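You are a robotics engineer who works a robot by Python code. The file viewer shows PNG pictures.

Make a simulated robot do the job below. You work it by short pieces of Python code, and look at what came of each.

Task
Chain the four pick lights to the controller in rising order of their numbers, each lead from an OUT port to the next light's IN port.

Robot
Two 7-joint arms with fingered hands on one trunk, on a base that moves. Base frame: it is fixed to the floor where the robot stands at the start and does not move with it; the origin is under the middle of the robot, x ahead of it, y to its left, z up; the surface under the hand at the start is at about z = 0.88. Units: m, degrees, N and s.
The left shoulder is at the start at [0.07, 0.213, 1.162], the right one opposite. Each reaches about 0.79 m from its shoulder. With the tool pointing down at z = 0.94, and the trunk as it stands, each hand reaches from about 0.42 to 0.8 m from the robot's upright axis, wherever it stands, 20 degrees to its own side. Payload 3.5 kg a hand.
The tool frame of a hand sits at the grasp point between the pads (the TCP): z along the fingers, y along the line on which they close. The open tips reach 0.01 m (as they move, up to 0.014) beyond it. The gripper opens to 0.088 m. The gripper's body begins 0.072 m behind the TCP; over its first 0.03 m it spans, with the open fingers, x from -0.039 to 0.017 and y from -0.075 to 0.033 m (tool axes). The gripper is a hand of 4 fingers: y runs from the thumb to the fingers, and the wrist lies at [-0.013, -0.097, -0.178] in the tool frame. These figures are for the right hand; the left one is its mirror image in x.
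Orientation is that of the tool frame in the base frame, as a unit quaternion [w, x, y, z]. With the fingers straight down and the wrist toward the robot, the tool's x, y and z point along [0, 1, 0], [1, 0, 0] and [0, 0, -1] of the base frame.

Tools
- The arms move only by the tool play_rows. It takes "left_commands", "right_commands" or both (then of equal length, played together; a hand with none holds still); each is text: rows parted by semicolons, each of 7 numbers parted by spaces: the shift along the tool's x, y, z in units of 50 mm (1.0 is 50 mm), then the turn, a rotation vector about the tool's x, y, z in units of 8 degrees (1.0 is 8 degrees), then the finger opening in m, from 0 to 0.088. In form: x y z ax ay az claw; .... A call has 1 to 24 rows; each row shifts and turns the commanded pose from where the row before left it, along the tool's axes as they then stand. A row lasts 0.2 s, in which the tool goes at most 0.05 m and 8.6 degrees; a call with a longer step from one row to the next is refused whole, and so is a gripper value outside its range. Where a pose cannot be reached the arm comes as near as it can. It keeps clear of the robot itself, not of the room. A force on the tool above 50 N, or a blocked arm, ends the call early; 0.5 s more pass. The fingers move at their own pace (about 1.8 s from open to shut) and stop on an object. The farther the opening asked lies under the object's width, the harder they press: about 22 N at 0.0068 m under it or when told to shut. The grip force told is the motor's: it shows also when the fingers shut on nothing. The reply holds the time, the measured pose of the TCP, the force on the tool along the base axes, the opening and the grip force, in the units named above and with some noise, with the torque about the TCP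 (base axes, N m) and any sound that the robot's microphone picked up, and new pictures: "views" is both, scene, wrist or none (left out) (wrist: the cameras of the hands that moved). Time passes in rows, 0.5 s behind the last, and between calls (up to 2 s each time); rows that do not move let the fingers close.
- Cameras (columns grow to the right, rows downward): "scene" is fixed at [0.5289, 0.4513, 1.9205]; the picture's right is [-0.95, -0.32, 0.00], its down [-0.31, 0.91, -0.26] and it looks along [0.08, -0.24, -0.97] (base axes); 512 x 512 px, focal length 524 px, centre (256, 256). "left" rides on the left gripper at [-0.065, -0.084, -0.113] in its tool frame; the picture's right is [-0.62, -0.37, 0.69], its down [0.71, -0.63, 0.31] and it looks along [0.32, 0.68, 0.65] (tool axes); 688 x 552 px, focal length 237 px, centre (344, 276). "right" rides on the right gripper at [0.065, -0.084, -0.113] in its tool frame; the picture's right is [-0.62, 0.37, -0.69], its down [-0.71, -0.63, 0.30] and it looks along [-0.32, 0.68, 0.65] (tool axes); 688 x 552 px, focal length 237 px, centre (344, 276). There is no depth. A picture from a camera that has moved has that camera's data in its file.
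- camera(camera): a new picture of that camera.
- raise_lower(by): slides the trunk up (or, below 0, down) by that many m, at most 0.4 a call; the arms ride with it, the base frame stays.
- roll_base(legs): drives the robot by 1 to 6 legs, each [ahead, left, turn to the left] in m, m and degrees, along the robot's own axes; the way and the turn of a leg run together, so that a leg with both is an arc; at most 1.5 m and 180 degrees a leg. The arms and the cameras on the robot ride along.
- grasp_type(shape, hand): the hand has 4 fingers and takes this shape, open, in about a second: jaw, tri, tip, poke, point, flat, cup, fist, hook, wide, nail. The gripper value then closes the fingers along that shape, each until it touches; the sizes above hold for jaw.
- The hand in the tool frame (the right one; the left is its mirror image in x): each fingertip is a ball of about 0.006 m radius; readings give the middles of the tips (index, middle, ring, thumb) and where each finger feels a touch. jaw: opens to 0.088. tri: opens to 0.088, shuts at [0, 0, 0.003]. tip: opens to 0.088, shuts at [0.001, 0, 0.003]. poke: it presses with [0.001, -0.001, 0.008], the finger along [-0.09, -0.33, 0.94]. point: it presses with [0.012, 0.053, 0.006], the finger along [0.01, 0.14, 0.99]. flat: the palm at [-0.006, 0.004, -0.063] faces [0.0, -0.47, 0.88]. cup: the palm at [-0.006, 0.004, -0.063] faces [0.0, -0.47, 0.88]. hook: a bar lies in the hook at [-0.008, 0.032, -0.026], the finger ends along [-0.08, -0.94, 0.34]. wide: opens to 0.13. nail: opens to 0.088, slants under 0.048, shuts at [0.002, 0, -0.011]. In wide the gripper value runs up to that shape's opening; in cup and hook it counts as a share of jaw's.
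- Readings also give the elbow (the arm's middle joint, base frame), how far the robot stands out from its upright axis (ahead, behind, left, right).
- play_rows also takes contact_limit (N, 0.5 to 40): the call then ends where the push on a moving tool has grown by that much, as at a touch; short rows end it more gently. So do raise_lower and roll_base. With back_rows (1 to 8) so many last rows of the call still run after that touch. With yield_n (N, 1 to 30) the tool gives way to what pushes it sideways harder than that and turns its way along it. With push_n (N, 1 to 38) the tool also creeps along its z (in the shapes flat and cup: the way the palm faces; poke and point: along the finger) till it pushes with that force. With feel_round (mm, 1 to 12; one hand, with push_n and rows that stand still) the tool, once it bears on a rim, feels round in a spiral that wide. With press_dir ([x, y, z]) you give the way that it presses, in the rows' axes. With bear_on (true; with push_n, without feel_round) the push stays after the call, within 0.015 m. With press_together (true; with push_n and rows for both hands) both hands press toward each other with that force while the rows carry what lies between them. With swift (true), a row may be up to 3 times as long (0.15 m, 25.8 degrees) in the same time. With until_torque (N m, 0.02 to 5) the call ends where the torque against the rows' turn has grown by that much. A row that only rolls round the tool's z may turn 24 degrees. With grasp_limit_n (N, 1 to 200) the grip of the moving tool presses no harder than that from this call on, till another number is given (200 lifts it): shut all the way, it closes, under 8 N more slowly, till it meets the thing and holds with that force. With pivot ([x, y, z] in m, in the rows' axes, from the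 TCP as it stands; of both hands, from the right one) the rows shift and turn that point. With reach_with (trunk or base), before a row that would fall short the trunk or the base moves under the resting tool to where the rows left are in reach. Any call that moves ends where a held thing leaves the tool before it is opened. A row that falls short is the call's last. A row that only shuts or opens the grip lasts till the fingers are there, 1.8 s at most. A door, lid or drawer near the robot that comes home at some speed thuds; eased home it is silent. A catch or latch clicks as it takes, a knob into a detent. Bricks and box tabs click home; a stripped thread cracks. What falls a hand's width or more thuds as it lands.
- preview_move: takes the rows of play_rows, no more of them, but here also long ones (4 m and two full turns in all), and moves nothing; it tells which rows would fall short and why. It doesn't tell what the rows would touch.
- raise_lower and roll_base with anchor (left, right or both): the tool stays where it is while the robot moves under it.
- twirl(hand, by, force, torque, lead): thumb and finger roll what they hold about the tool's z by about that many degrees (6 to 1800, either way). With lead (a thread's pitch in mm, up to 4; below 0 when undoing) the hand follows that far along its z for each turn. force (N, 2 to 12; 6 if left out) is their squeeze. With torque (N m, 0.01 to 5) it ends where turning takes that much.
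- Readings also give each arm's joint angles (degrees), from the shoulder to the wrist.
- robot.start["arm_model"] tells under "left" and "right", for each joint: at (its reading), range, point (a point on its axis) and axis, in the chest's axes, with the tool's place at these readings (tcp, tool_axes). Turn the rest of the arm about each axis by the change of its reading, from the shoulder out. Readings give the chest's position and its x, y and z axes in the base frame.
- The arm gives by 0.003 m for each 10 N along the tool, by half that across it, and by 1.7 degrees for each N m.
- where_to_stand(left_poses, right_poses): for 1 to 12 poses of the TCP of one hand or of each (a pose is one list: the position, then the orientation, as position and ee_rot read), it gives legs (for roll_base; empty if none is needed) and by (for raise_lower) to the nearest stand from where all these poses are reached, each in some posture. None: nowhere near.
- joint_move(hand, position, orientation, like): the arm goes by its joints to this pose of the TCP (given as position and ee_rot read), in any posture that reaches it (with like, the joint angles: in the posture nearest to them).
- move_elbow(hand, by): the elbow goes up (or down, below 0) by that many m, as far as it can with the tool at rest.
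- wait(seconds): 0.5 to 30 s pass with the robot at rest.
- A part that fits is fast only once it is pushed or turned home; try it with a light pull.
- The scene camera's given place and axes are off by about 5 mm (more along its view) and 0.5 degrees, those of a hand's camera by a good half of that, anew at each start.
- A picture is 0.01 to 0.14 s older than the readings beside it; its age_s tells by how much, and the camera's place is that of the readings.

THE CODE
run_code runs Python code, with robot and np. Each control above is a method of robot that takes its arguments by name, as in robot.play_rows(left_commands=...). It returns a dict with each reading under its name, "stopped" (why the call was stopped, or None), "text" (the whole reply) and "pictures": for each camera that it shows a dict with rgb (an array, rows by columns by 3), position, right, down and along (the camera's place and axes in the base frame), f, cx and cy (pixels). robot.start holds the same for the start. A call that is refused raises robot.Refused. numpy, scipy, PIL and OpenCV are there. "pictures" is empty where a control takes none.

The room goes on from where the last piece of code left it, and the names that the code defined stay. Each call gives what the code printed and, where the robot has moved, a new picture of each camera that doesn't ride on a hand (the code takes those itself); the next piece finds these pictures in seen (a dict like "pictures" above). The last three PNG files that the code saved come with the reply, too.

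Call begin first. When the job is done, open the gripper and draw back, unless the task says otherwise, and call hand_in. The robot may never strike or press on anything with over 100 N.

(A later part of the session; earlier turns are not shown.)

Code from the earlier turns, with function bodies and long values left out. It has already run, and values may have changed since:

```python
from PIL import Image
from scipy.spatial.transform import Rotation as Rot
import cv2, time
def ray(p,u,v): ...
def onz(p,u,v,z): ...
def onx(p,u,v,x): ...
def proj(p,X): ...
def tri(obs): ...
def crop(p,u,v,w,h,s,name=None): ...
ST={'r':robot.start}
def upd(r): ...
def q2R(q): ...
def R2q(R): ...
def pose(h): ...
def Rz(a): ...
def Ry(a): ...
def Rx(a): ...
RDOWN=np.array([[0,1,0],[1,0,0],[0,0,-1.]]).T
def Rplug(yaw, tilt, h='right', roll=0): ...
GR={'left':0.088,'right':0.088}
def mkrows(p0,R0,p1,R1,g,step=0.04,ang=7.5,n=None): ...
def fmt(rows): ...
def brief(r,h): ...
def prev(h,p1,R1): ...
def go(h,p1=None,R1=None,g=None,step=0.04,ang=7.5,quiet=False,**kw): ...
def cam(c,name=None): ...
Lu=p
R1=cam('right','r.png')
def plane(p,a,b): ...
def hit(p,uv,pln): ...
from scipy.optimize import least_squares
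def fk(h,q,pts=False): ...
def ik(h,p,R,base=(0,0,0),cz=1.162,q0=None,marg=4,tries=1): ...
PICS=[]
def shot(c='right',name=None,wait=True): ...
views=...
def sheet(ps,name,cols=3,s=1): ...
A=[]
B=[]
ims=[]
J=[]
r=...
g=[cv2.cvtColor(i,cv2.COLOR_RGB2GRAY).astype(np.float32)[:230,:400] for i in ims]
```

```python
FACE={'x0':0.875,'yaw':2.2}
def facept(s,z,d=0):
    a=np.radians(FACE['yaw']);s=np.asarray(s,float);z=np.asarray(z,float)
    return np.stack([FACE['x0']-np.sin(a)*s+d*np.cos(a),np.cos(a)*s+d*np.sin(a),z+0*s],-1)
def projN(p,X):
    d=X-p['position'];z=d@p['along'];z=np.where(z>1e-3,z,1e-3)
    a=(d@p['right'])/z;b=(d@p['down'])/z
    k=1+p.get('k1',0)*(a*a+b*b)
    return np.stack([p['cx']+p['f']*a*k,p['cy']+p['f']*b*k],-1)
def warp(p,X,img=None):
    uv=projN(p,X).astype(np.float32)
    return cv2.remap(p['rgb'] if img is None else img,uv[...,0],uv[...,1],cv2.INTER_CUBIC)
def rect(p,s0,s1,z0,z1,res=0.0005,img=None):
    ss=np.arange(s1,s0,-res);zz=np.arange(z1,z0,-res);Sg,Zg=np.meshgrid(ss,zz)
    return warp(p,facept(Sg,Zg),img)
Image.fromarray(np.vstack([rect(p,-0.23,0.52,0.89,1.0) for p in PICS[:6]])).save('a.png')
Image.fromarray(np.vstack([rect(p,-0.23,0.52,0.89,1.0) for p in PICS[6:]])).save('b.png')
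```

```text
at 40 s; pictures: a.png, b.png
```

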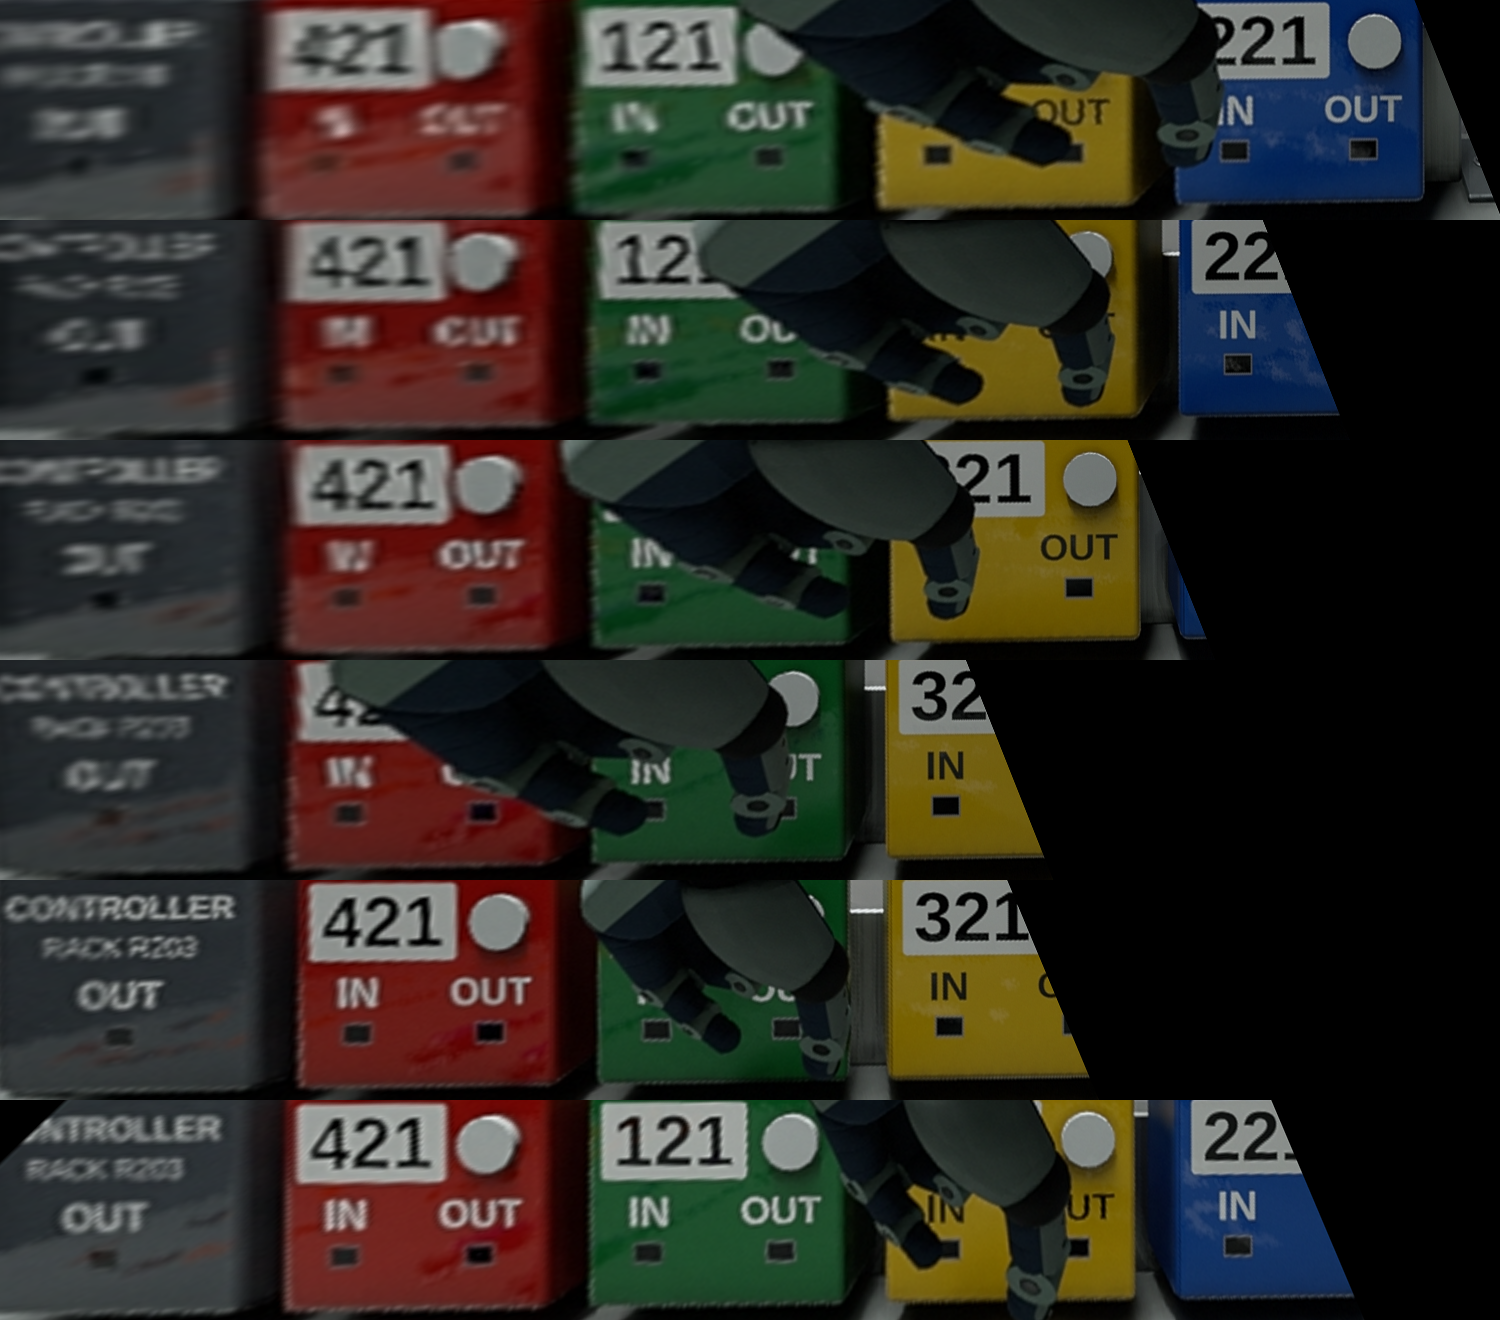

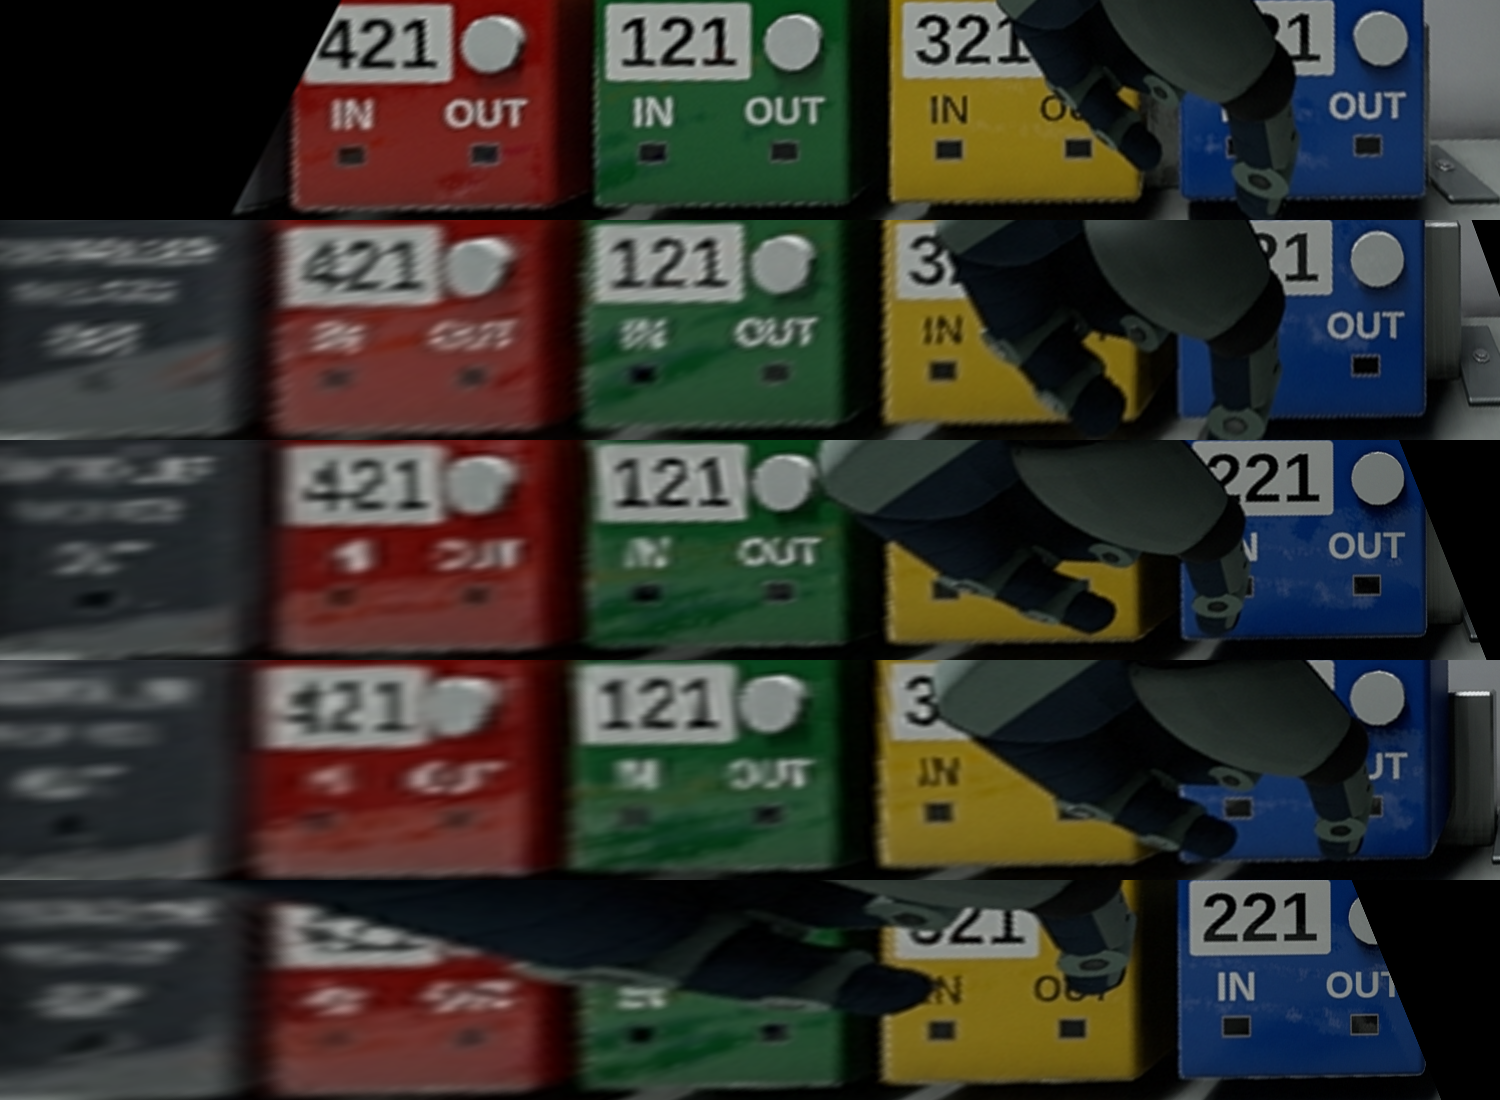

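```python
HM=np.zeros((552,688),np.uint8)
cv2.fillPoly(HM,[np.array([(300,338),(328,292),(372,255),(425,233),(480,255),(570,298),(688,278),(688,552),(535,552),(497,470),(465,420),(437,360),(370,385),(305,377)])],255)
HM=cv2.dilate(HM,np.ones((5,5),np.uint8));OKM=255-HM;OKM[:2]=0;OKM[-2:]=0;OKM[:,:2]=0;OKM[:,-2:]=0
PORT0={'221I':(1238,145),'221O':(1367,145),'321I':(947,148),'321O':(1078,148),'121I':(653,151),'121O':(784,151),'421I':(355,153),'421O':(487,153),'CO':(118,156)}
FE={}
for k,(u,v) in PORT0.items():
    s=0.52-u*.0005;z=1.0-v*.0005
    FE[k]=[s,z,0.010,0.0075]
    FE[k+'t']=[s,z+0.020,0.012 if k[-1]=='I' else 0.021,0.009]
    if k[-1]=='I':
        FE[k+'d1']=[s+0.008,z+0.054,0.012,0.015];FE[k+'d3']=[s-0.031,z+0.054,0.012,0.015]
FE['Cd']=[0.52-118*.0005,0.922+0.063,0.03,0.009]
FX={k:facept(v[0],v[1]) for k,v in FE.items()}
def patch(p,X,hw,hh,res=0.00025,img=None):
    a=np.radians(FACE['yaw']);e=np.array([np.sin(a),-np.cos(a),0])
    nu=int(round(hw/res));nv=int(round(hh/res))
    U,V=np.meshgrid(np.arange(-nu,nu+1)*res,np.arange(-nv,nv+1)*res)
    return warp(p,X+U[...,None]*e+V[...,None]*np.array([0,0,-1.]),img),e
def pres(p,X):
    a=projN(p,X);return np.linalg.norm(projN(p,X+[0,0.001,0])-a),np.linalg.norm(projN(p,X+[0,0,0.001])-a)
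def gray(im): return im.astype(np.float32)@np.array([.35,.4,.25],np.float32)
def vis(p,k,m=0.002):
    if (FX[k]-p['position'])@p['along']<0.03: return False
    return patch(p,FX[k],FE[k][2]+m,FE[k][3]+m,0.001,p.get('ok',OKM))[0].min()>200
TM={}
def mktemplates(ps):
    for k in FE:
        c=[(min(pres(p,FX[k])),i) for i,p in enumerate(ps) if vis(p,k)]
        if c:
            p=ps[max(c)[1]];TM[k]=(gray(patch(p,FX[k],FE[k][2],FE[k][3])[0]),p['id'],max(c)[0])
def match(p,k,sr=0.008,res=0.00025):
    if k not in TM or not vis(p,k): return None
    pr=pres(p,FX[k])
    if min(pr)<0.3: return None
    im,e=patch(p,FX[k],FE[k][2]+sr,FE[k][3]+sr)
    c=cv2.matchTemplate(gray(im),TM[k][0],cv2.TM_CCOEFF_NORMED)
    j,i=np.unravel_index(c.argmax(),c.shape)
    if c.max()<0.7 or i in(0,c.shape[1]-1) or j in (0,c.shape[0]-1): return None
    di=0.5*(c[j,i-1]-c[j,i+1])/(c[j,i-1]-2*c[j,i]+c[j,i+1]);dj=0.5*(c[j-1,i]-c[j+1,i])/(c[j-1,i]-2*c[j,i]+c[j+1,i])
    n=(c.shape[0]-1)/2
    return projN(p,FX[k]+(i+di-n)*res*e+np.array([0,0,-(j+dj-n)*res]))
def camR(p): return np.array([p['right'],p['down'],p['along']]).T
def ortho(M):
    u,_,v=np.linalg.svd(M);return u@v
CR0=ortho(np.mean([p['R'].T@camR(p) for p in PICS],0));CP0=np.array([0.065,-0.084,-0.113])
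print(np.mean([p['R'].T@(p['position']-p['tcp']) for p in PICS],0))
def prep(p):
    if 'Rm' in p: return
    Rc=ortho(camR(p))@CR0.T;tc=p['position']-Rc@CP0
    p['Rm']=ortho(Rc+p['R']);p['tm']=(tc+p['tcp'])/2;p['tc']=tc
for p in PICS: prep(p)
CAL={'dp':np.zeros(3),'dr':np.zeros(3),'f':237.,'k1':0.}
def setcam(p,t=None,R=None,cal=None):
    cal=cal or CAL;t=p['tm'] if t is None else t;R=p['Rm'] if R is None else R
    Rc=R@Rot.from_rotvec(cal['dr']).as_matrix()@CR0
    p['position']=t+R@(CP0+cal['dp']);p['right'],p['down'],p['along']=Rc.T;p['f']=cal['f'];p['k1']=cal['k1'];p['t']=t;p['Rt']=R
def BA(ps,obs,freek=False):
    ks=sorted({k for i,k,uv in obs});n=len(ps);ki={k:j for j,k in enumerate(ks)}
    x0=np.r_[CAL['dp']*1e3,CAL['dr']*1e3,CAL['f']-237,CAL['k1']*100,np.zeros(6*n),np.ravel([FX[k]*1e3 for k in ks])]
    by=[([ki[k] for i,k,uv in obs if i==j],np.array([uv for i,k,uv in obs if i==j])) for j in range(n)]
    def un(x):
        cal={'dp':x[:3]/1e3,'dr':x[3:6]/1e3,'f':237+x[6],'k1':x[7]/100};D=x[8:8+6*n].reshape(n,6);X=x[8+6*n:].reshape(-1,3)/1e3
        for p,d in zip(ps,D): setcam(p,p['tm']+d[:3]/1e3,Rot.from_rotvec(d[3:]/1e3).as_matrix()@p['Rm'],cal)
        return cal,D,X
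    def f(x):
        cal,D,X=un(x)
        r=[((projN(p,X[b[0]])-b[1])/0.2).ravel() for p,b in zip(ps,by) if b[0]]
        return np.concatenate(r+[(D[:,:3]/0.6).ravel(),(D[:,3:]/1.3).ravel(),x[:3]/3,x[3:6]/5,[x[6]/(3 if freek else .3),x[7]/(3 if freek else .01)],(x[8+6*n:]-x0[8+6*n:])/30])
    s=least_squares(f,x0,loss='soft_l1',f_scale=2,max_nfev=30);cal,D,X=un(s.x);CAL.update(cal)
    for k in ks: FX[k]=X[ki[k]]
    sd=np.sqrt(np.diag(np.linalg.inv(s.jac.T@s.jac)))
    print('n',len(obs),'rms px',np.sqrt(np.mean(s.fun[:2*len(obs)]**2))*0.2,'cal',s.x[:8],'sd',sd[:8]);return D
for it in range(2):
    mktemplates(PICS)
    obs=[(i,k,m) for i,p in enumerate(PICS) for k in FE if (m:=match(p,k)) is not None]
    D=BA(PICS,obs,True)
print(D)
for k in FE: print(k,FX[k],sum(1 for o in obs if o[1]==k),TM.get(k,[0,0,0])[1:])
```

```text
[ 0.0644 -0.0833 -0.114 ]
n 80 rms px 0.037410073616253085 cal [ 1.5977 -1.4796 -1.0819 -1.688  -2.497   6.9099  0.5936 -0.062 ] sd [1.2716 1.4895 1.5836 2.4881 2.1557 2.3523 1.3313 0.2112]
n 82 rms px 0.03692652026495207 cal [ 1.4802 -1.6003 -1.1861 -1.8584 -2.5051  6.8101  0.6696 -0.0768] sd [1.2706 1.4762 1.5859 2.4881 2.1367 2.3382 1.3035 0.2077]
[[ 1.2012 -0.5295  0.8345 -0.2858 -0.4156 -0.4849]
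 [-0.1415 -0.1487 -0.2712  0.0051  0.093  -0.2555]
 [-0.1914  0.1027  0.0569  0.0723  0.0096  0.2261]
 [-0.13   -0.2153 -0.3979  0.3354  0.1627 -0.2335]
 [ 0.03    0.3285  0.1362  0.2566 -0.006  -0.3085]
 [ 0.1574 -0.3847 -0.6846 -0.338   0.0987  0.4723]
 [-0.0757  0.7745  0.2674 -0.1885 -0.1094  0.2045]
 [-0.27    0.1798 -0.5461  0.2238  0.2825  0.0927]
 [-0.4542  0.3234 -0.0028  0.3656  0.0408  0.4859]
 [ 0.241  -0.0826  0.2089  0.1925 -0.0686 -0.2489]
 [-0.0474 -0.2702  0.4125 -0.1091 -0.1435 -0.171 ]]
221I [ 0.8778 -0.1009  0.9264] 3 (1, np.float64(1.4950264670217785))
221It [ 0.878  -0.101   0.9465] 3 (1, np.float64(1.6443057814186461))
221Id1 [ 0.8777 -0.0931  0.9809] 3 (1, np.float64(1.8699914548778278))
221Id3 [ 0.8794 -0.133   0.9813] 3 (10, np.float64(1.671942289586068))
221O [ 0.8803 -0.1664  0.9269] 5 (10, np.float64(1.7140873151348865))
221Ot [ 0.8807 -0.1652  0.9473] 4 (8, np.float64(1.6020516914314693))
321I [0.8707 0.0433 0.9257] 4 (3, np.float64(1.3898021178020543))
321It [0.871  0.0432 0.9455] 3 (3, np.float64(1.5195976263265234))
321Id1 [0.8706 0.051  0.9793] 3 (3, np.float64(1.7140702151544787))
321Id3 [0.8744 0.0155 0.98  ] 0 [0, 0]
321O [ 0.8758 -0.0196  0.9259] 1 (2, np.float64(1.3999241724829394))
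321Ot [ 0.8759 -0.0198  0.946 ] 1 (2, np.float64(1.5340255661816162))
121I [0.8648 0.1874 0.9269] 4 (5, np.float64(0.7000091558597077))
121It [0.8653 0.1879 0.9465] 4 (5, np.float64(0.7165187939439028))
121Id1 [0.8645 0.1954 0.9799] 3 (5, np.float64(0.7382377339344041))
121Id3 [0.8663 0.1575 0.9797] 4 (5, np.float64(0.8089732145552085))
121O [0.8677 0.1237 0.9266] 5 (5, np.float64(0.7980757416477003))
121Ot [0.8677 0.1256 0.9463] 3 (6, np.float64(0.7139342470624035))
421I [0.8575 0.3353 0.9267] 4 (4, np.float64(0.5580808987977))
421It [0.8579 0.336  0.9459] 4 (4, np.float64(0.5618588515351157))
421Id1 [0.8577 0.3439 0.9793] 2 (4, np.float64(0.5593956273891928))
421Id3 [0.8593 0.3061 0.979 ] 3 (4, np.float64(0.633929648047383))
421O [0.8606 0.2718 0.9259] 4 (4, np.float64(0.6801884527133616))
421Ot [0.8609 0.2722 0.9453] 4 (4, np.float64(0.6904013726467988))
CO [0.8549 0.4458 0.9261] 2 (5, np.float64(0.4197854138350248))
COt [0.8533 0.4425 0.9465] 2 (5, np.float64(0.4268404580035462))
Cd [0.8578 0.4605 0.9866] 1 (4, np.float64(0.3977067485458316))
at 40 s; pictures: none, as the robot has not moved
```

```python
CMD={}
def resync(h):
    p,R=pose(h);CMD[h]=[p,R,1]
def fuse(h,p,R):
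    c=CMD[h];c[2]=min(c[2]+1,5);a=1/c[2]
    c[0]=c[0]+a*(p-c[0]);c[1]=c[1]@Rot.from_rotvec(a*Rot.from_matrix(c[1].T@R).as_rotvec()).as_matrix()
def go(h,p1=None,R1=None,g=None,step=0.04,ang=7.5,quiet=False,fus=True,hold=1,n=None,**kw):
    p0,R0=CMD[h][:2]
    p1=p0.copy() if p1 is None else np.array(p1,float); R1=R0.copy() if R1 is None else R1
    if g is not None: GR[h]=g
    rows=mkrows(p0,R0,p1,R1,GR[h],step,ang,n)+[[0]*6+[GR[h]]]*hold
    for i in range(0,len(rows),24):
        r=upd(robot.play_rows(**{h+'_commands':fmt(rows[i:i+24])},**kw))
        if r['stopped']: break
    p,R=pose(h);e=(p-p1)*1000;ea=np.degrees(Rot.from_matrix(R.T@R1).magnitude())
    if r['stopped'] or np.linalg.norm(e)>8 or ea>3:
        resync(h);print('  RESYNC',r['stopped'])
    else:
        CMD[h][0]=p1;CMD[h][1]=R1
        if fus: fuse(h,p,R)
    if not quiet or r['stopped']:
        brief(r,h);print('   err mm',np.round(e,1),'deg %.1f'%ea,'J',r[h+'_joint angles'],'cz',r['chest position'][2])
    ex=[l for l in r['text'].split('\n') if not l.startswith(('left_','right_','clock','trunk travel','robot x','stands out','chest ')) or 'touch' in l]
    if ex and not quiet: print('   ',ex)
    return r
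def okreach(h,p,R):
    p0,R0=CMD[h][:2]
    r=robot.preview_move(**{h+'_commands':fmt(mkrows(p0,R0,np.array(p,float),R,GR[h],step=0.1,ang=20))})
    ok='every row is in reach' in r['text']
    if not ok: print(r['text'].split('\n')[0])
    return ok
resync('right');resync('left')
TG=[]
views=[([0.76,-0.10,1.0],0,10,0),([0.76,-0.05,1.0],-40,10,0),([0.77,0.05,0.99],-60,15,0),([0.75,0.1,1.0],-65,35,0),([0.77,0.14,1.0],-30,50,0),([0.77,0.16,0.99],-20,40,-25),([0.77,0.05,0.99],-10,30,-35),([0.77,-0.03,1.0],-20,35,20),([0.77,-0.12,1.0],-20,55,0),([0.78,-0.12,1.0],-20,10,-30),([0.80,0.0,0.96],-10,35,0)]
for pos,yw,t,ro in views:
    R=Rplug(yw,t,roll=ro)
    if not okreach('right',pos,R): continue
    r=go('right',pos,R,fus=False,hold=3)
    if r['stopped']: break
    p=shot();p['cmd']=(np.array(pos),R);prep(p);setcam(p)
```

```text
r t=42.3 p [ 0.7604 -0.0981  1.0013] F [-0.3, 0.6, -1.0] T [-0.01, 0.0, -0.01] gap 0.0299 gf 0.1  
   err mm [0.4 1.9 1.3] deg 0.5 J [127.4, 22.8, 31.8, 85.2, 1.4, -39.7, -94.3] cz 1.1617
    ["right joints allow a turn about the tool's z of: [170.0, -150.0]"]
r t=44.2 p [ 0.7598 -0.0497  1.002 ] F [0.3, 0.1, -0.1] T [-0.01, -0.02, 0.02] gap 0.0299 gf 0.1  
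   err mm [-0.2  0.3  2. ] deg 0.6 J [132.3, 15.3, 38.7, 98.5, 18.7, -6.9, -55.3] cz 1.1617
    ["right joints allow a turn about the tool's z of: [100.0, -120.0]"]
r t=46.3 p [0.7648 0.051  0.9925] F [-0.3, 0.1, 0.2] T [-0.01, 0.01, -0.03] gap 0.0299 gf 0.1  
   err mm [-5.2  1.   2.5] deg 0.2 J [128.5, -9.3, 47.0, 84.8, 39.8, -2.2, -26.7] cz 1.16
    ["right joints allow a turn about the tool's z of: [20.0, -90.0]"]
right hand would fall short: row 2 (row 2: joint 2 at its end (1 is at the shoulder); short by 0.007 m and 3.0 degrees; another posture of the arm reaches the last pose; with reach_with the robot looks for a place from which the rows are in reach)
r t=49.5 p [0.7675 0.1405 1.0009] F [0.2, -0.1, 0.5] T [-0.02, 0.01, 0.0] gap 0.0299 gf 0.1  
   err mm [-2.5  0.5  0.9] deg 0.3 J [108.6, -14.9, 72.6, 76.2, 58.6, 35.1, -77.7] cz 1.1618
    ["right joints allow a turn about the tool's z of: [70.0, -40.0]"]
right hand would fall short: row 2 (row 2: joint 2 at its end (1 is at the shoulder); short by 0.006 m and 7.0 degrees; no clear posture reaches the last pose from here; it does with the base 0.071 m ahead and 0.071 to the left; it does with the tool turned by [12.0, 0.0, 9.0] degrees about the base axes; with reach_with the robot looks for a place from which the rows are in reach)
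r t=51.4 p [0.7667 0.05   0.9917] F [0.0, 0.2, 0.1] T [0.02, 0.02, 0.0] gap 0.0299 gf 0.1  
   err mm [-3.3  0.   1.7] deg 0.7 J [112.1, -14.3, 69.4, 56.2, 69.8, -9.6, -114.9] cz 1.1613
    ["right joints allow a turn about the tool's z of: [70.0, -10.0]"]
r t=53.7 p [ 0.769  -0.029   1.0025] F [-0.4, 0.4, 0.1] T [-0.04, -0.03, 0.01] gap 0.0299 gf 0.1  
   err mm [-1.   1.   2.5] deg 0.4 J [94.7, 41.9, 80.3, 112.0, 20.1, 26.5, -112.2] cz 1.1602
    ["right joints allow a turn about the tool's z of: [110.0, -120.0]"]
r t=55.8 p [ 0.7679 -0.1192  1.0002] F [-0.9, 0.6, -0.4] T [0.01, 0.06, 0.01] gap 0.0299 gf 0.1  
   err mm [-2.1  0.8  0.2] deg 0.3 J [101.6, 47.4, 73.9, 119.6, 29.0, 39.8, -126.9] cz 1.1613
    ["right joints allow a turn about the tool's z of: [30.0, -110.0]"]
r t=58.1 p [ 0.7797 -0.1186  1.002 ] F [0.1, 0.5, 0.3] T [0.0, -0.02, 0.01] gap 0.0299 gf 0.0  
   err mm [-0.3  1.4  2. ] deg 0.4 J [113.6, 7.0, 64.1, 56.2, 73.1, -27.4, -114.8] cz 1.1608
    ["right joints allow a turn about the tool's z of: [100.0, -10.0]"]
r t=60.5 p [ 0.7999 -0.0003  0.9626] F [-0.2, 0.1, -0.1] T [0.0, -0.01, 0.02] gap 0.0299 gf 0.0  
   err mm [-0.1 -0.3  2.6] deg 0.4 J [100.7, 24.1, 74.2, 91.4, 33.2, 11.2, -116.2] cz 1.1611
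    ["right joints allow a turn about the tool's z of: [140.0, -90.0]"]
at 61 s; pictures: scene
```

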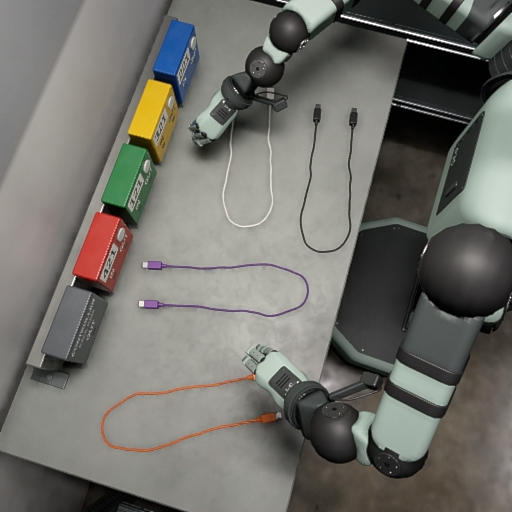

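```python
FACE['yaw']=2.7
for it in range(2):
    for k in FE:
        if k!='221I': pass
    mktemplates(PICS)
    obs=[(i,k,m) for i,p in enumerate(PICS) for k in FE if (m:=match(p,k)) is not None]
    D=BA(PICS,obs,False)
for i,p in enumerate(PICS):
    if 'cmd' in p: print(i,sum(1 for o in obs if o[0]==i),np.round((p['t']-p['cmd'][0])*1e3,1),np.round(Rot.from_matrix(p['Rt']@p['cmd'][1].T).as_rotvec(degrees=True),2),np.round((p['tcp']-p['t'])*1e3,1),np.round((p['tc']-p['t'])*1e3,1))
for k in FE: print(k,FX[k],sum(1 for o in obs if o[1]==k))
```

```text
n 215 rms px 0.03913623824888707 cal [ 0.7447 -1.3651 -1.9952 -1.7237 -1.2249  7.1529  0.0987 -0.0003] sd [0.5198 0.6211 0.6208 1.2474 1.1327 1.2452 0.2672 0.0099]
n 216 rms px 0.03824442126415736 cal [ 0.7606 -1.3637 -1.9939 -1.7452 -1.2395  7.1804  0.0977 -0.0003] sd [0.5194 0.621  0.6207 1.2473 1.1323 1.2452 0.267  0.0099]
11 5 [0.3 1.4 1.6] [ 0.22 -0.22  0.32] [ 0.1  0.5 -0.3] [ 0.5 -0.3  0.7]
12 16 [-0.5  1.1  2.9] [ 0.14 -0.08  0.36] [ 0.3 -0.8 -0.9] [-0.5  1.6  0.5]
13 14 [-4.7  1.1  2.4] [0.25 0.08 0.07] [-0.5 -0.1  0.1] [-0.2 -0.2  1.1]
14 19 [-2.3  1.4  1.4] [0.25 0.06 0.07] [-0.2 -0.9 -0.5] [ 0.1 -0.3  0.2]
15 14 [-3.1  0.   2.7] [ 0.57 -0.22 -0.  ] [-0.2 -0.  -1. ] [-0.5  0.   0.3]
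16 19 [-1.9  0.6  2.7] [0.21 0.16 0.04] [ 0.9  0.4 -0.2] [-0.8  0.5  0.3]
17 22 [-1.5  0.6  1.2] [ 0.28 -0.16  0.14] [-0.6  0.2 -1. ] [-0.1  0.5 -0.1]
18 13 [-0.3  3.2  3.3] [ 0.41 -0.04  0.17] [ 0.  -1.8 -1.3] [ 0.3 -0.4  0.1]
19 11 [-0.4  0.9  1.9] [0.3  0.09 0.18] [ 0.3 -1.2  0.7] [-0.5  0.1  2. ]
221I [ 0.8771 -0.1011  0.9275] 9
221It [ 0.8774 -0.1013  0.9476] 9
221Id1 [ 0.8771 -0.0934  0.9821] 6
221Id3 [ 0.8788 -0.1331  0.9823] 7
221O [ 0.88   -0.1664  0.9278] 8
221Ot [ 0.8803 -0.1652  0.9484] 8
321I [0.8703 0.043  0.9267] 9
321It [0.8707 0.0429 0.9465] 7
321Id1 [0.8703 0.0506 0.9803] 6
321Id3 [0.8718 0.0172 0.9815] 2
321O [ 0.8732 -0.0198  0.9279] 5
321Ot [ 0.8736 -0.0199  0.9476] 3
121I [0.8638 0.188  0.9281] 11
121It [0.8641 0.1886 0.9479] 11
121Id1 [0.8638 0.1949 0.9811] 9
121Id3 [0.8655 0.1572 0.9808] 9
121O [0.8667 0.1245 0.9278] 11
121Ot [0.8669 0.1262 0.9476] 10
421I [0.8567 0.3343 0.9284] 12
421It [0.8572 0.3367 0.9471] 11
421Id1 [0.8569 0.3444 0.9804] 8
421Id3 [0.8587 0.3069 0.9801] 9
421O [0.8598 0.2709 0.9277] 12
421Ot [0.8602 0.2714 0.9468] 12
CO [0.852  0.4435 0.9282] 5
COt [0.8523 0.4426 0.9477] 4
Cd [0.8518 0.4539 0.9887] 3
at 61 s; pictures: none, as the robot has not moved
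```

```python
FACE['yaw']=2.65
from PIL import ImageDraw
def gam(im,g=0.6): return (255*(np.clip(im,0,255)/255.)**g).astype(np.uint8)
tiles=[]
for k in PORT0:
    c=sorted([(-min(pres(p,FX[k])),i) for i,p in enumerate(PICS) if vis(p,k)])[:2]
    col=[]
    for _,i in c:
        t=gam(patch(PICS[i],FX[k],0.011,0.008,0.0001)[0]).copy();t[80,::4]=(255,0,0);t[::4,110]=(255,0,0)
        cv2.putText(t,k+' %d'%i,(2,14),0,0.5,(255,255,255));col.append(t)
    tiles.append(np.vstack(col))
tiles.append(0*tiles[0])
Image.fromarray(np.vstack([np.hstack(tiles[:5]),np.hstack(tiles[5:])])).save('a.png')
def zoom(p,X,r=0.03,S=500,g=0.7):
    c=projN(p,np.array(X));d=np.linalg.norm(np.array(X)-p['position']);z=(np.array(X)-p['position'])@p['along']
    h=r*p['f']/z*(d/z)**0.7;s=S/(2*h)
    M=np.array([[s,0,S/2-s*c[0]],[0,s,S/2-s*c[1]]])
    return gam(cv2.warpAffine(p['rgb'],M,(S,S),flags=cv2.INTER_CUBIC),g).copy(),M
W2=np.array([0.7049,-0.1618,0.887]);W1=np.array([0.7832,-0.1396,0.887])
Image.fromarray(np.vstack([np.hstack([zoom(PICS[i],W2)[0] for i in (6,7,9)]),np.hstack([zoom(PICS[i],W1)[0] for i in (0,8,10)])])).save('b.png')
```

```text
at 61 s; pictures: a.png, b.png
```

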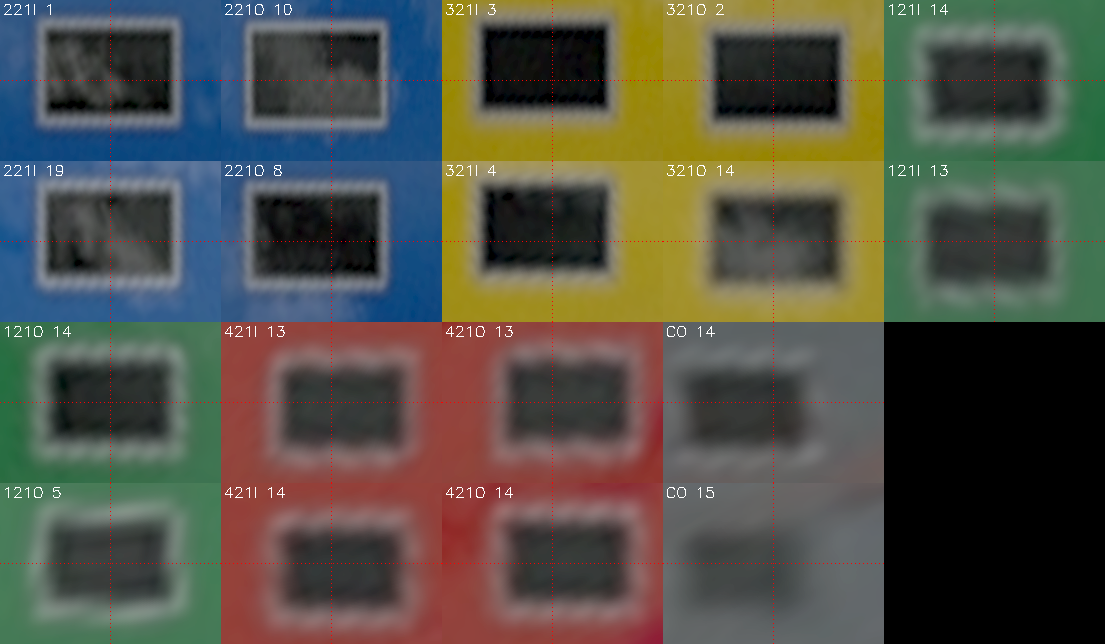

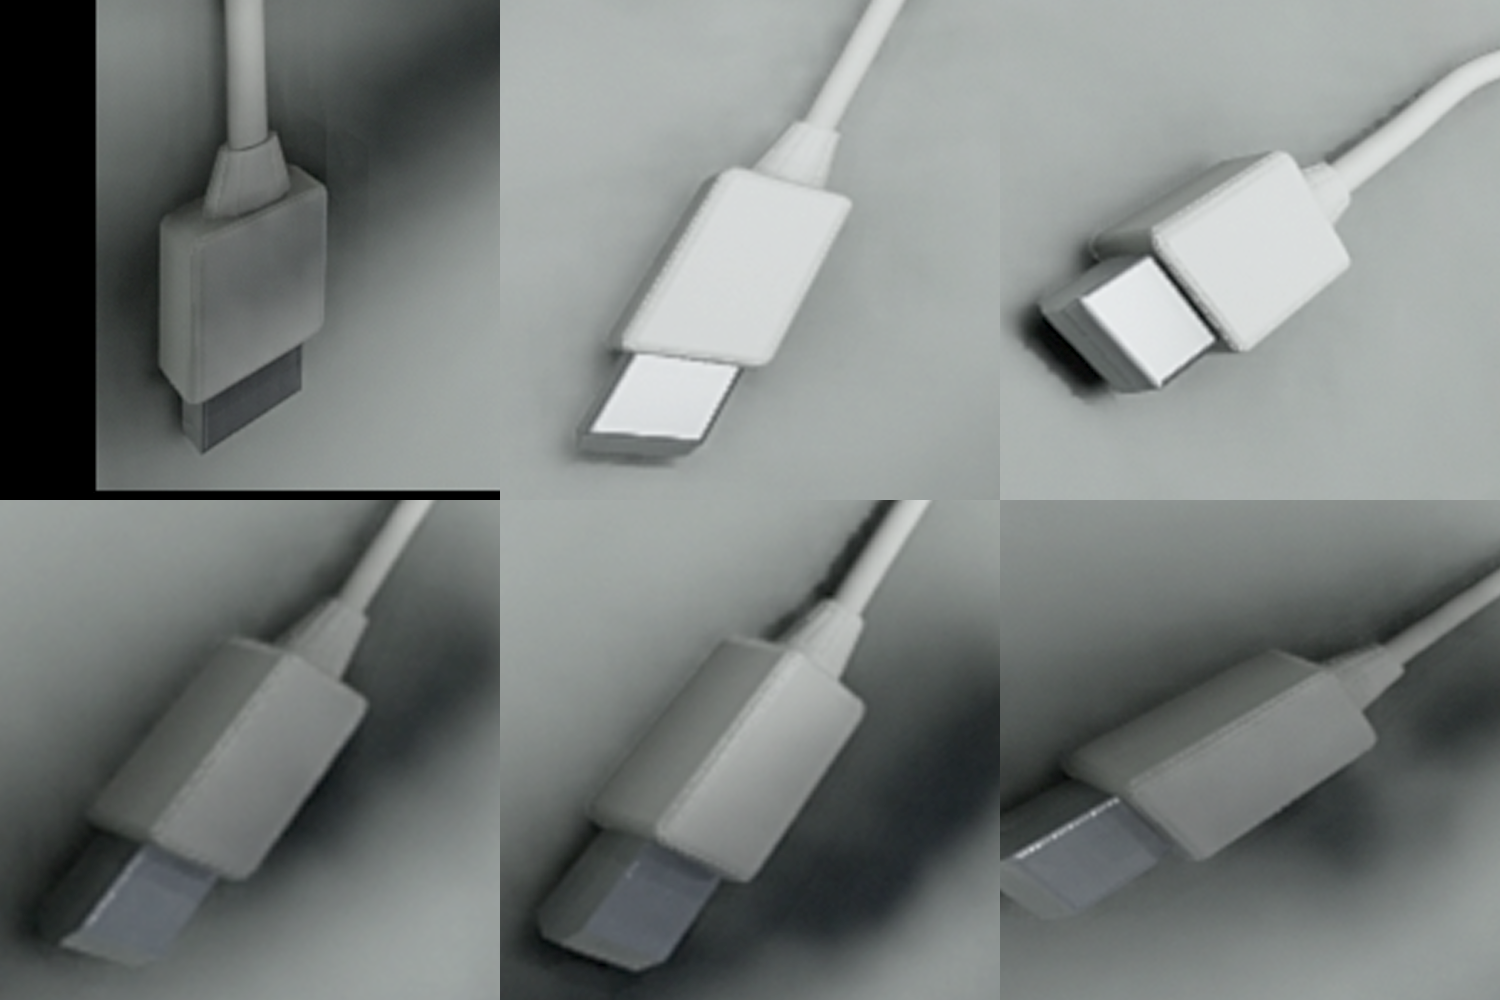

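```python
def unz(i,X,u,v):
    M=zoom(PICS[i],X)[1];return (PICS[i],(u%500-M[0,2])/M[0,0],(v%500-M[1,2])/M[1,1])
C={'FL':[(9,1152,238),(7,618,348),(6,195,405)],'FR':[(9,1238,353),(7,768,367),(6,323,328)],'RR':[(9,1352,262),(7,853,202),(6,328,188)],'RL':[(9,1285,148),(7,728,165),(6,198,238)],
'nTL':[(9,1082,298),(7,590,432),(6,204,452)],'nTR':[(9,1160,387),(7,699,438),(6,302,388)],'nBL':[(9,1150,258),(7,634,354)],'nBR':[(9,1216,342),(7,738,367)],'bFL':[(9,1088,248),(7,612,345),(6,160,370)]}
Q={}
for k,l in C.items():
    Q[k],e=tri([unz(i,W2,u,v) for i,u,v in l]);print(k,Q[k],e)
C1={'FL':[(0,153,837),(8,657,838),(10,1125,795)],'FR':[(0,243,882),(8,750,884),(10,1200,863)],'RR':[(0,369,705),(8,866,707),(10,1378,737)],'RL':[(0,290,652),(8,785,650),(10,1322,667)],'bFL':[(0,87,815),(8,587,815),(10,1060,765)],'bRL':[(0,225,635),(8,727,633),(10,1272,648)]}
Q1={}
for k,l in C1.items():
    Q1[k],e=tri([unz(i,W1,u,v) for i,u,v in l]);print(k,Q1[k],e)
for q in (Q,Q1):
    print([round(np.linalg.norm(q[a]-q[b])*1e3,1) for a,b in (('FL','FR'),('RL','RR'),('FL','RL'),('FR','RR'),('FL','bFL'))])
print([round(np.linalg.norm(Q[a]-Q[b])*1e3,1) for a,b in (('nTL','nTR'),('nBL','nBR'),('nTL','nBL'),('nTR','nBR'))])
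```

```text
FL [ 0.7022 -0.1803  0.8944] [array([ 0.6, -0.1]), array([-0.2,  0.6]), array([-0.4, -0.2])]
FR [ 0.7165 -0.1759  0.8941] [array([1.6, 0.8]), array([-1.6,  0.7]), array([-0.2, -0.6])]
RR [ 0.7086 -0.1504  0.8948] [array([0.9, 0.9]), array([-0.6,  0.2]), array([-0.8,  0. ])]
RL [ 0.6942 -0.1541  0.8938] [array([1.1, 1.1]), array([-0.2,  0.2]), array([-1.8,  0.5])]
nTL [ 0.7072 -0.1904  0.8917] [array([1.4, 0.3]), array([-1.8,  1. ]), array([ 0.4, -1.1])]
nTR [ 0.7178 -0.1871  0.8916] [array([ 1.3, -0.5]), array([-0.2,  1.6]), array([-1.1, -0.4])]
nBL [ 0.7042 -0.18    0.8912] [array([0.1, 0.1]), array([-0.1, -0. ])]
nBR [ 0.7146 -0.1767  0.891 ] [array([-0., -0.]), array([0., 0.])]
bFL [ 0.7024 -0.1804  0.8812] [array([ 0.9, -0.1]), array([-2.4,  0.9]), array([ 1.8, -1.8])]
FL [ 0.7814 -0.1554  0.8906] [array([0.2, 0.4]), array([-0.1, -0.6]), array([-0.2,  0.1])]
FR [ 0.7915 -0.153   0.8966] [array([0.5, 0.2]), array([-0.2, -0.2]), array([-0.3, -0.1])]
RR [ 0.7826 -0.1282  0.8976] [array([-0.5,  0. ]), array([ 0.3, -0.3]), array([0.2, 0.3])]
RL [ 0.7709 -0.131   0.8927] [array([-1.1,  0.1]), array([ 0.7, -0.6]), array([0.5, 0.6])]
bFL [ 0.7807 -0.1559  0.8789] [array([0.2, 0.2]), array([-0. , -0.4]), array([-0.3,  0. ])]
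bRL [ 0.7707 -0.1309  0.8812] [array([0.6, 0.1]), array([-0.1, -0. ]), array([-0.6, -0.3])]
[np.float64(15.0), np.float64(14.9), np.float64(27.5), np.float64(26.8), np.float64(13.2)]
[np.float64(12.0), np.float64(13.0), np.float64(26.6), np.float64(26.3), np.float64(11.8)]
[np.float64(11.1), np.float64(10.8), np.float64(10.9), np.float64(10.9)]
at 61 s; pictures: none, as the robot has not moved
```

```python
from scipy.ndimage import map_coordinates, gaussian_filter
DIM=dict(L=28.,W=16.,H=12.,l1=10.5,l2=12.,w=12.,h=8.,c=1.,r=1.)
def solids(d):
    r=d['r']
    def fr(x0,x1,a0,b0,a1,b1): return np.array([[x0,a0,b0],[x0,-a0,b0],[x0,-a0,-b0],[x0,a0,-b0],[x1,a1,b1],[x1,-a1,b1],[x1,-a1,-b1],[x1,a1,-b1]])/1e3
    return [(fr(-d['L']+r,-r,d['W']/2-r,d['H']/2-r,d['W']/2-r,d['H']/2-r),r/1e3),(fr(0,d['l1'],d['w']/2,d['h']/2,d['w']/2,d['h']/2),0),(fr(d['l1'],d['l2'],d['w']/2,d['h']/2,d['w']/2-d['c'],d['h']/2-d['c']),0)]
FACES=[(0,1,2,3),(4,5,6,7),(0,1,5,4),(1,2,6,5),(2,3,7,6),(3,0,4,7)]
EDGES={}
for fi,f_ in enumerate(FACES):
    for a,b in zip(f_,f_[1:]+f_[:1]): EDGES.setdefault((min(a,b),max(a,b)),[]).append(fi)
def fnorm(V):
    c=V.mean(0);N=[]
    for f_ in FACES:
        n=np.cross(V[f_[2]]-V[f_[0]],V[f_[3]]-V[f_[1]]);n/=np.linalg.norm(n);m=V[list(f_)].mean(0)
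        if n@(m-c)<0:n=-n
        N.append((n,m))
    return N
def hidden(X,o,N,r):
    t0,t1=0.,1.
    for n,m in N:
        a=n@(X-m)-r*0.6+0.00015;b=n@(o-X)
        if abs(b)<1e-12:
            if a>0:return False
        elif b>0: t1=min(t1,-a/b)
        else: t0=max(t0,-a/b)
    return t1>t0
def samples(o,d,sp=0.0015):
    SS=solids(d);NN=[fnorm(V) for V,r in SS];out=[]
    for si,((V,r),N) in enumerate(zip(SS,NN)):
        for (a,b),(f1,f2) in EDGES.items():
            v1=N[f1][0]@(o-N[f1][1])>0;v2=N[f2][0]@(o-N[f2][1])>0
            if not(v1 or v2):continue
            if si==1 and (0 in(f1,f2) or 1 in (f1,f2)): continue
            sil=v1!=v2
            if si==2 and 0 in (f1,f2):
                fo=f1+f2;
                if not N[fo][0]@(o-N[fo][1])>0: 
                    if NN[1][fo][0]@(o-NN[1][fo][1])>0: sil=True
                    else: continue
                else: sil=not NN[1][fo][0]@(o-NN[1][fo][1])>0
            e=V[b]-V[a];ln=np.linalg.norm(e);k=int(ln/sp)
            for t in (np.arange(k)+.5)/max(k,1):
                X=V[a]+t*e;n=N[f1][0]+N[f2][0]
                if sil:
                    m=np.cross(e,o-X);n=m*np.sign(m@(X-V.mean(0)))
                n=n/np.linalg.norm(n);X=X+r*n
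                if any(hidden(X,o,NN[j],SS[j][1]) for j in range(3) if j!=si):continue
                out.append((si,a,b,t,n,sil))
    return out
def spts(sm,d):
    SS=solids(d)
    X=np.array([SS[s][0][a]*(1-t)+SS[s][0][b]*t+SS[s][1]*n for s,a,b,t,n,_ in sm]);E=np.array([SS[s][0][b]-SS[s][0][a] for s,a,b,t,n,_ in sm])
    return X,E/np.linalg.norm(E,axis=1)[:,None]
def edgefind(p,t,R,d,sr,mask=None):
    sm=samples(R.T@(p['position']-t),d);X,E=spts(sm,d);Xw=X@R.T+t;uv=projN(p,Xw);dv=projN(p,Xw+E@R.T*1e-4)-uv
    dv/=np.linalg.norm(dv,axis=1)[:,None];nv=np.c_[-dv[:,1],dv[:,0]]
    if 'sm' not in p: p['sm']=gaussian_filter(np.sqrt(p['rgb'].astype(np.float32)+8)*16,(0.5,0.5,0))
    ts=np.arange(-sr-1,sr+1.01,0.25);prof=0
    for al in (-0.7,0,0.7):
        G=uv[:,None]+ts[None,:,None]*nv[:,None]+al*dv[:,None]
        prof=prof+np.stack([map_coordinates(p['sm'][...,c],[G[...,1],G[...,0]],order=1,mode='nearest') for c in range(3)],-1)/3
    g=np.linalg.norm(prof[:,4:]-prof[:,:-4],axis=2);tt=ts[2:-2];gw=g*np.exp(-0.5*(tt/(sr*1.0))**2);keep=[];tg=[];w=[]
    mask=p.get('ok',OKM) if mask is None else mask
    for i in range(len(sm)):
        u,v=np.round(uv[i]).astype(int)
        if not(2<u<685 and 2<v<549) or mask[v,u]<128: continue
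        lm=[j for j in range(1,len(tt)-1) if g[i,j]>=g[i,j-1] and g[i,j]>g[i,j+1]]
        if not lm: continue
        j=max(lm,key=lambda j:gw[i,j])
        if g[i,j]<5: continue
        o=tt[j]+0.25*0.5*(g[i,j-1]-g[i,j+1])/(g[i,j-1]-2*g[i,j]+g[i,j+1]-1e-9)
        keep.append(i);tg.append(uv[i]+o*nv[i]);w.append(min(1,g[i,j]/25)**0.5*(1 if sm[i][5] else 0.5))
    return [sm[i] for i in keep],np.array(tg),nv[keep],np.array(w)
def overlay(p,t,R,r=0.03,S=500,g=0.7,extra=None,draw=True):
    im,M=zoom(p,t+R@[-0.008,0,0],r,S,g)
    if draw:
        X,_=spts(samples(R.T@(p['position']-t),DIM,0.0008),DIM)
        for u,v in projN(p,X@R.T+t)@M[:,:2].T+M[:,2]: cv2.circle(im,(int(round(u)),int(round(v))),1,(255,0,0),-1)
    for Xe in (extra if extra is not None else []):
        u,v=M@np.r_[projN(p,np.array(Xe)),1];cv2.circle(im,(int(round(u)),int(round(v))),2,(0,255,0),-1)
    return im
TZ=0.882
plugs=[([6,7,9],np.array([0.7094,-0.1781,0.888]),Rz(-73)),([0,6,7,8,9,10],np.array([0.7865,-0.1545,0.888]),Rz(-70))]
keys=list(DIM)
for sr in (4,3,2,1.5,1.5):
    ED=[[edgefind(PICS[i],t,R,DIM,sr) for i in ids] for ids,t,R in plugs]
    d0=np.array([DIM[k] for k in keys])
    def f(x):
        d=dict(zip(keys,d0+x[12:]));res=[]
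        for j,((ids,t,R),ed) in enumerate(zip(plugs,ED)):
            t2=t+x[6*j:6*j+3]/1e3;R2=R@Rot.from_rotvec(x[6*j+3:6*j+6],degrees=True).as_matrix()
            for i,(sm,tg,nv,w) in zip(ids,ed):
                res.append(((projN(PICS[i],spts(sm,d)[0]@R2.T+t2)-tg)*nv).sum(1)*w/0.3)
        return np.concatenate(res+[x[12:]/0.5])
    s=least_squares(f,np.zeros(12+len(keys)),loss='cauchy',max_nfev=12);x=s.x
    DIM=dict(zip(keys,d0+x[12:]))
    plugs=[(ids,t+x[6*j:6*j+3]/1e3,R@Rot.from_rotvec(x[6*j+3:6*j+6],degrees=True).as_matrix()) for j,(ids,t,R) in enumerate(plugs)]
    print({k:round(float(v),2) for k,v in DIM.items()},np.median(abs(s.fun))*0.3)
for ids,t,R in plugs: print(t,Rot.from_matrix(R).as_euler('ZYX',degrees=True))
Image.fromarray(np.vstack([np.hstack([overlay(PICS[i],*plugs[0][1:]) for i in (6,7,9)]),np.hstack([overlay(PICS[i],*plugs[1][1:]) for i in (0,8,9)])])).save('b.png')
```

```text
{'L': 27.41, 'W': 15.41, 'H': 13.1, 'l1': 11.67, 'l2': 13.27, 'w': 11.5, 'h': 8.47, 'c': 1.71, 'r': -0.32} 0.28128949798664704
{'L': 27.28, 'W': 15.33, 'H': 13.14, 'l1': 11.88, 'l2': 13.4, 'w': 11.48, 'h': 8.48, 'c': 1.96, 'r': -0.38} 0.24250812018108303
{'L': 27.27, 'W': 15.31, 'H': 13.16, 'l1': 11.84, 'l2': 13.42, 'w': 11.46, 'h': 8.51, 'c': 2.13, 'r': -0.4} 0.22702492405555685
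{'L': 27.28, 'W': 15.33, 'H': 13.14, 'l1': 11.82, 'l2': 13.42, 'w': 11.48, 'h': 8.51, 'c': 2.12, 'r': -0.38} 0.20924633530587236
{'L': 27.27, 'W': 15.32, 'H': 13.13, 'l1': 11.83, 'l2': 13.43, 'w': 11.48, 'h': 8.5, 'c': 2.1, 'r': -0.39} 0.2103586088015776
[ 0.7093 -0.1782  0.8872] [-73.1751   0.0112   0.0471]
[ 0.7862 -0.1546  0.8873] [-73.2009  -0.0886   3.6461]
at 61 s; pictures: b.png
```

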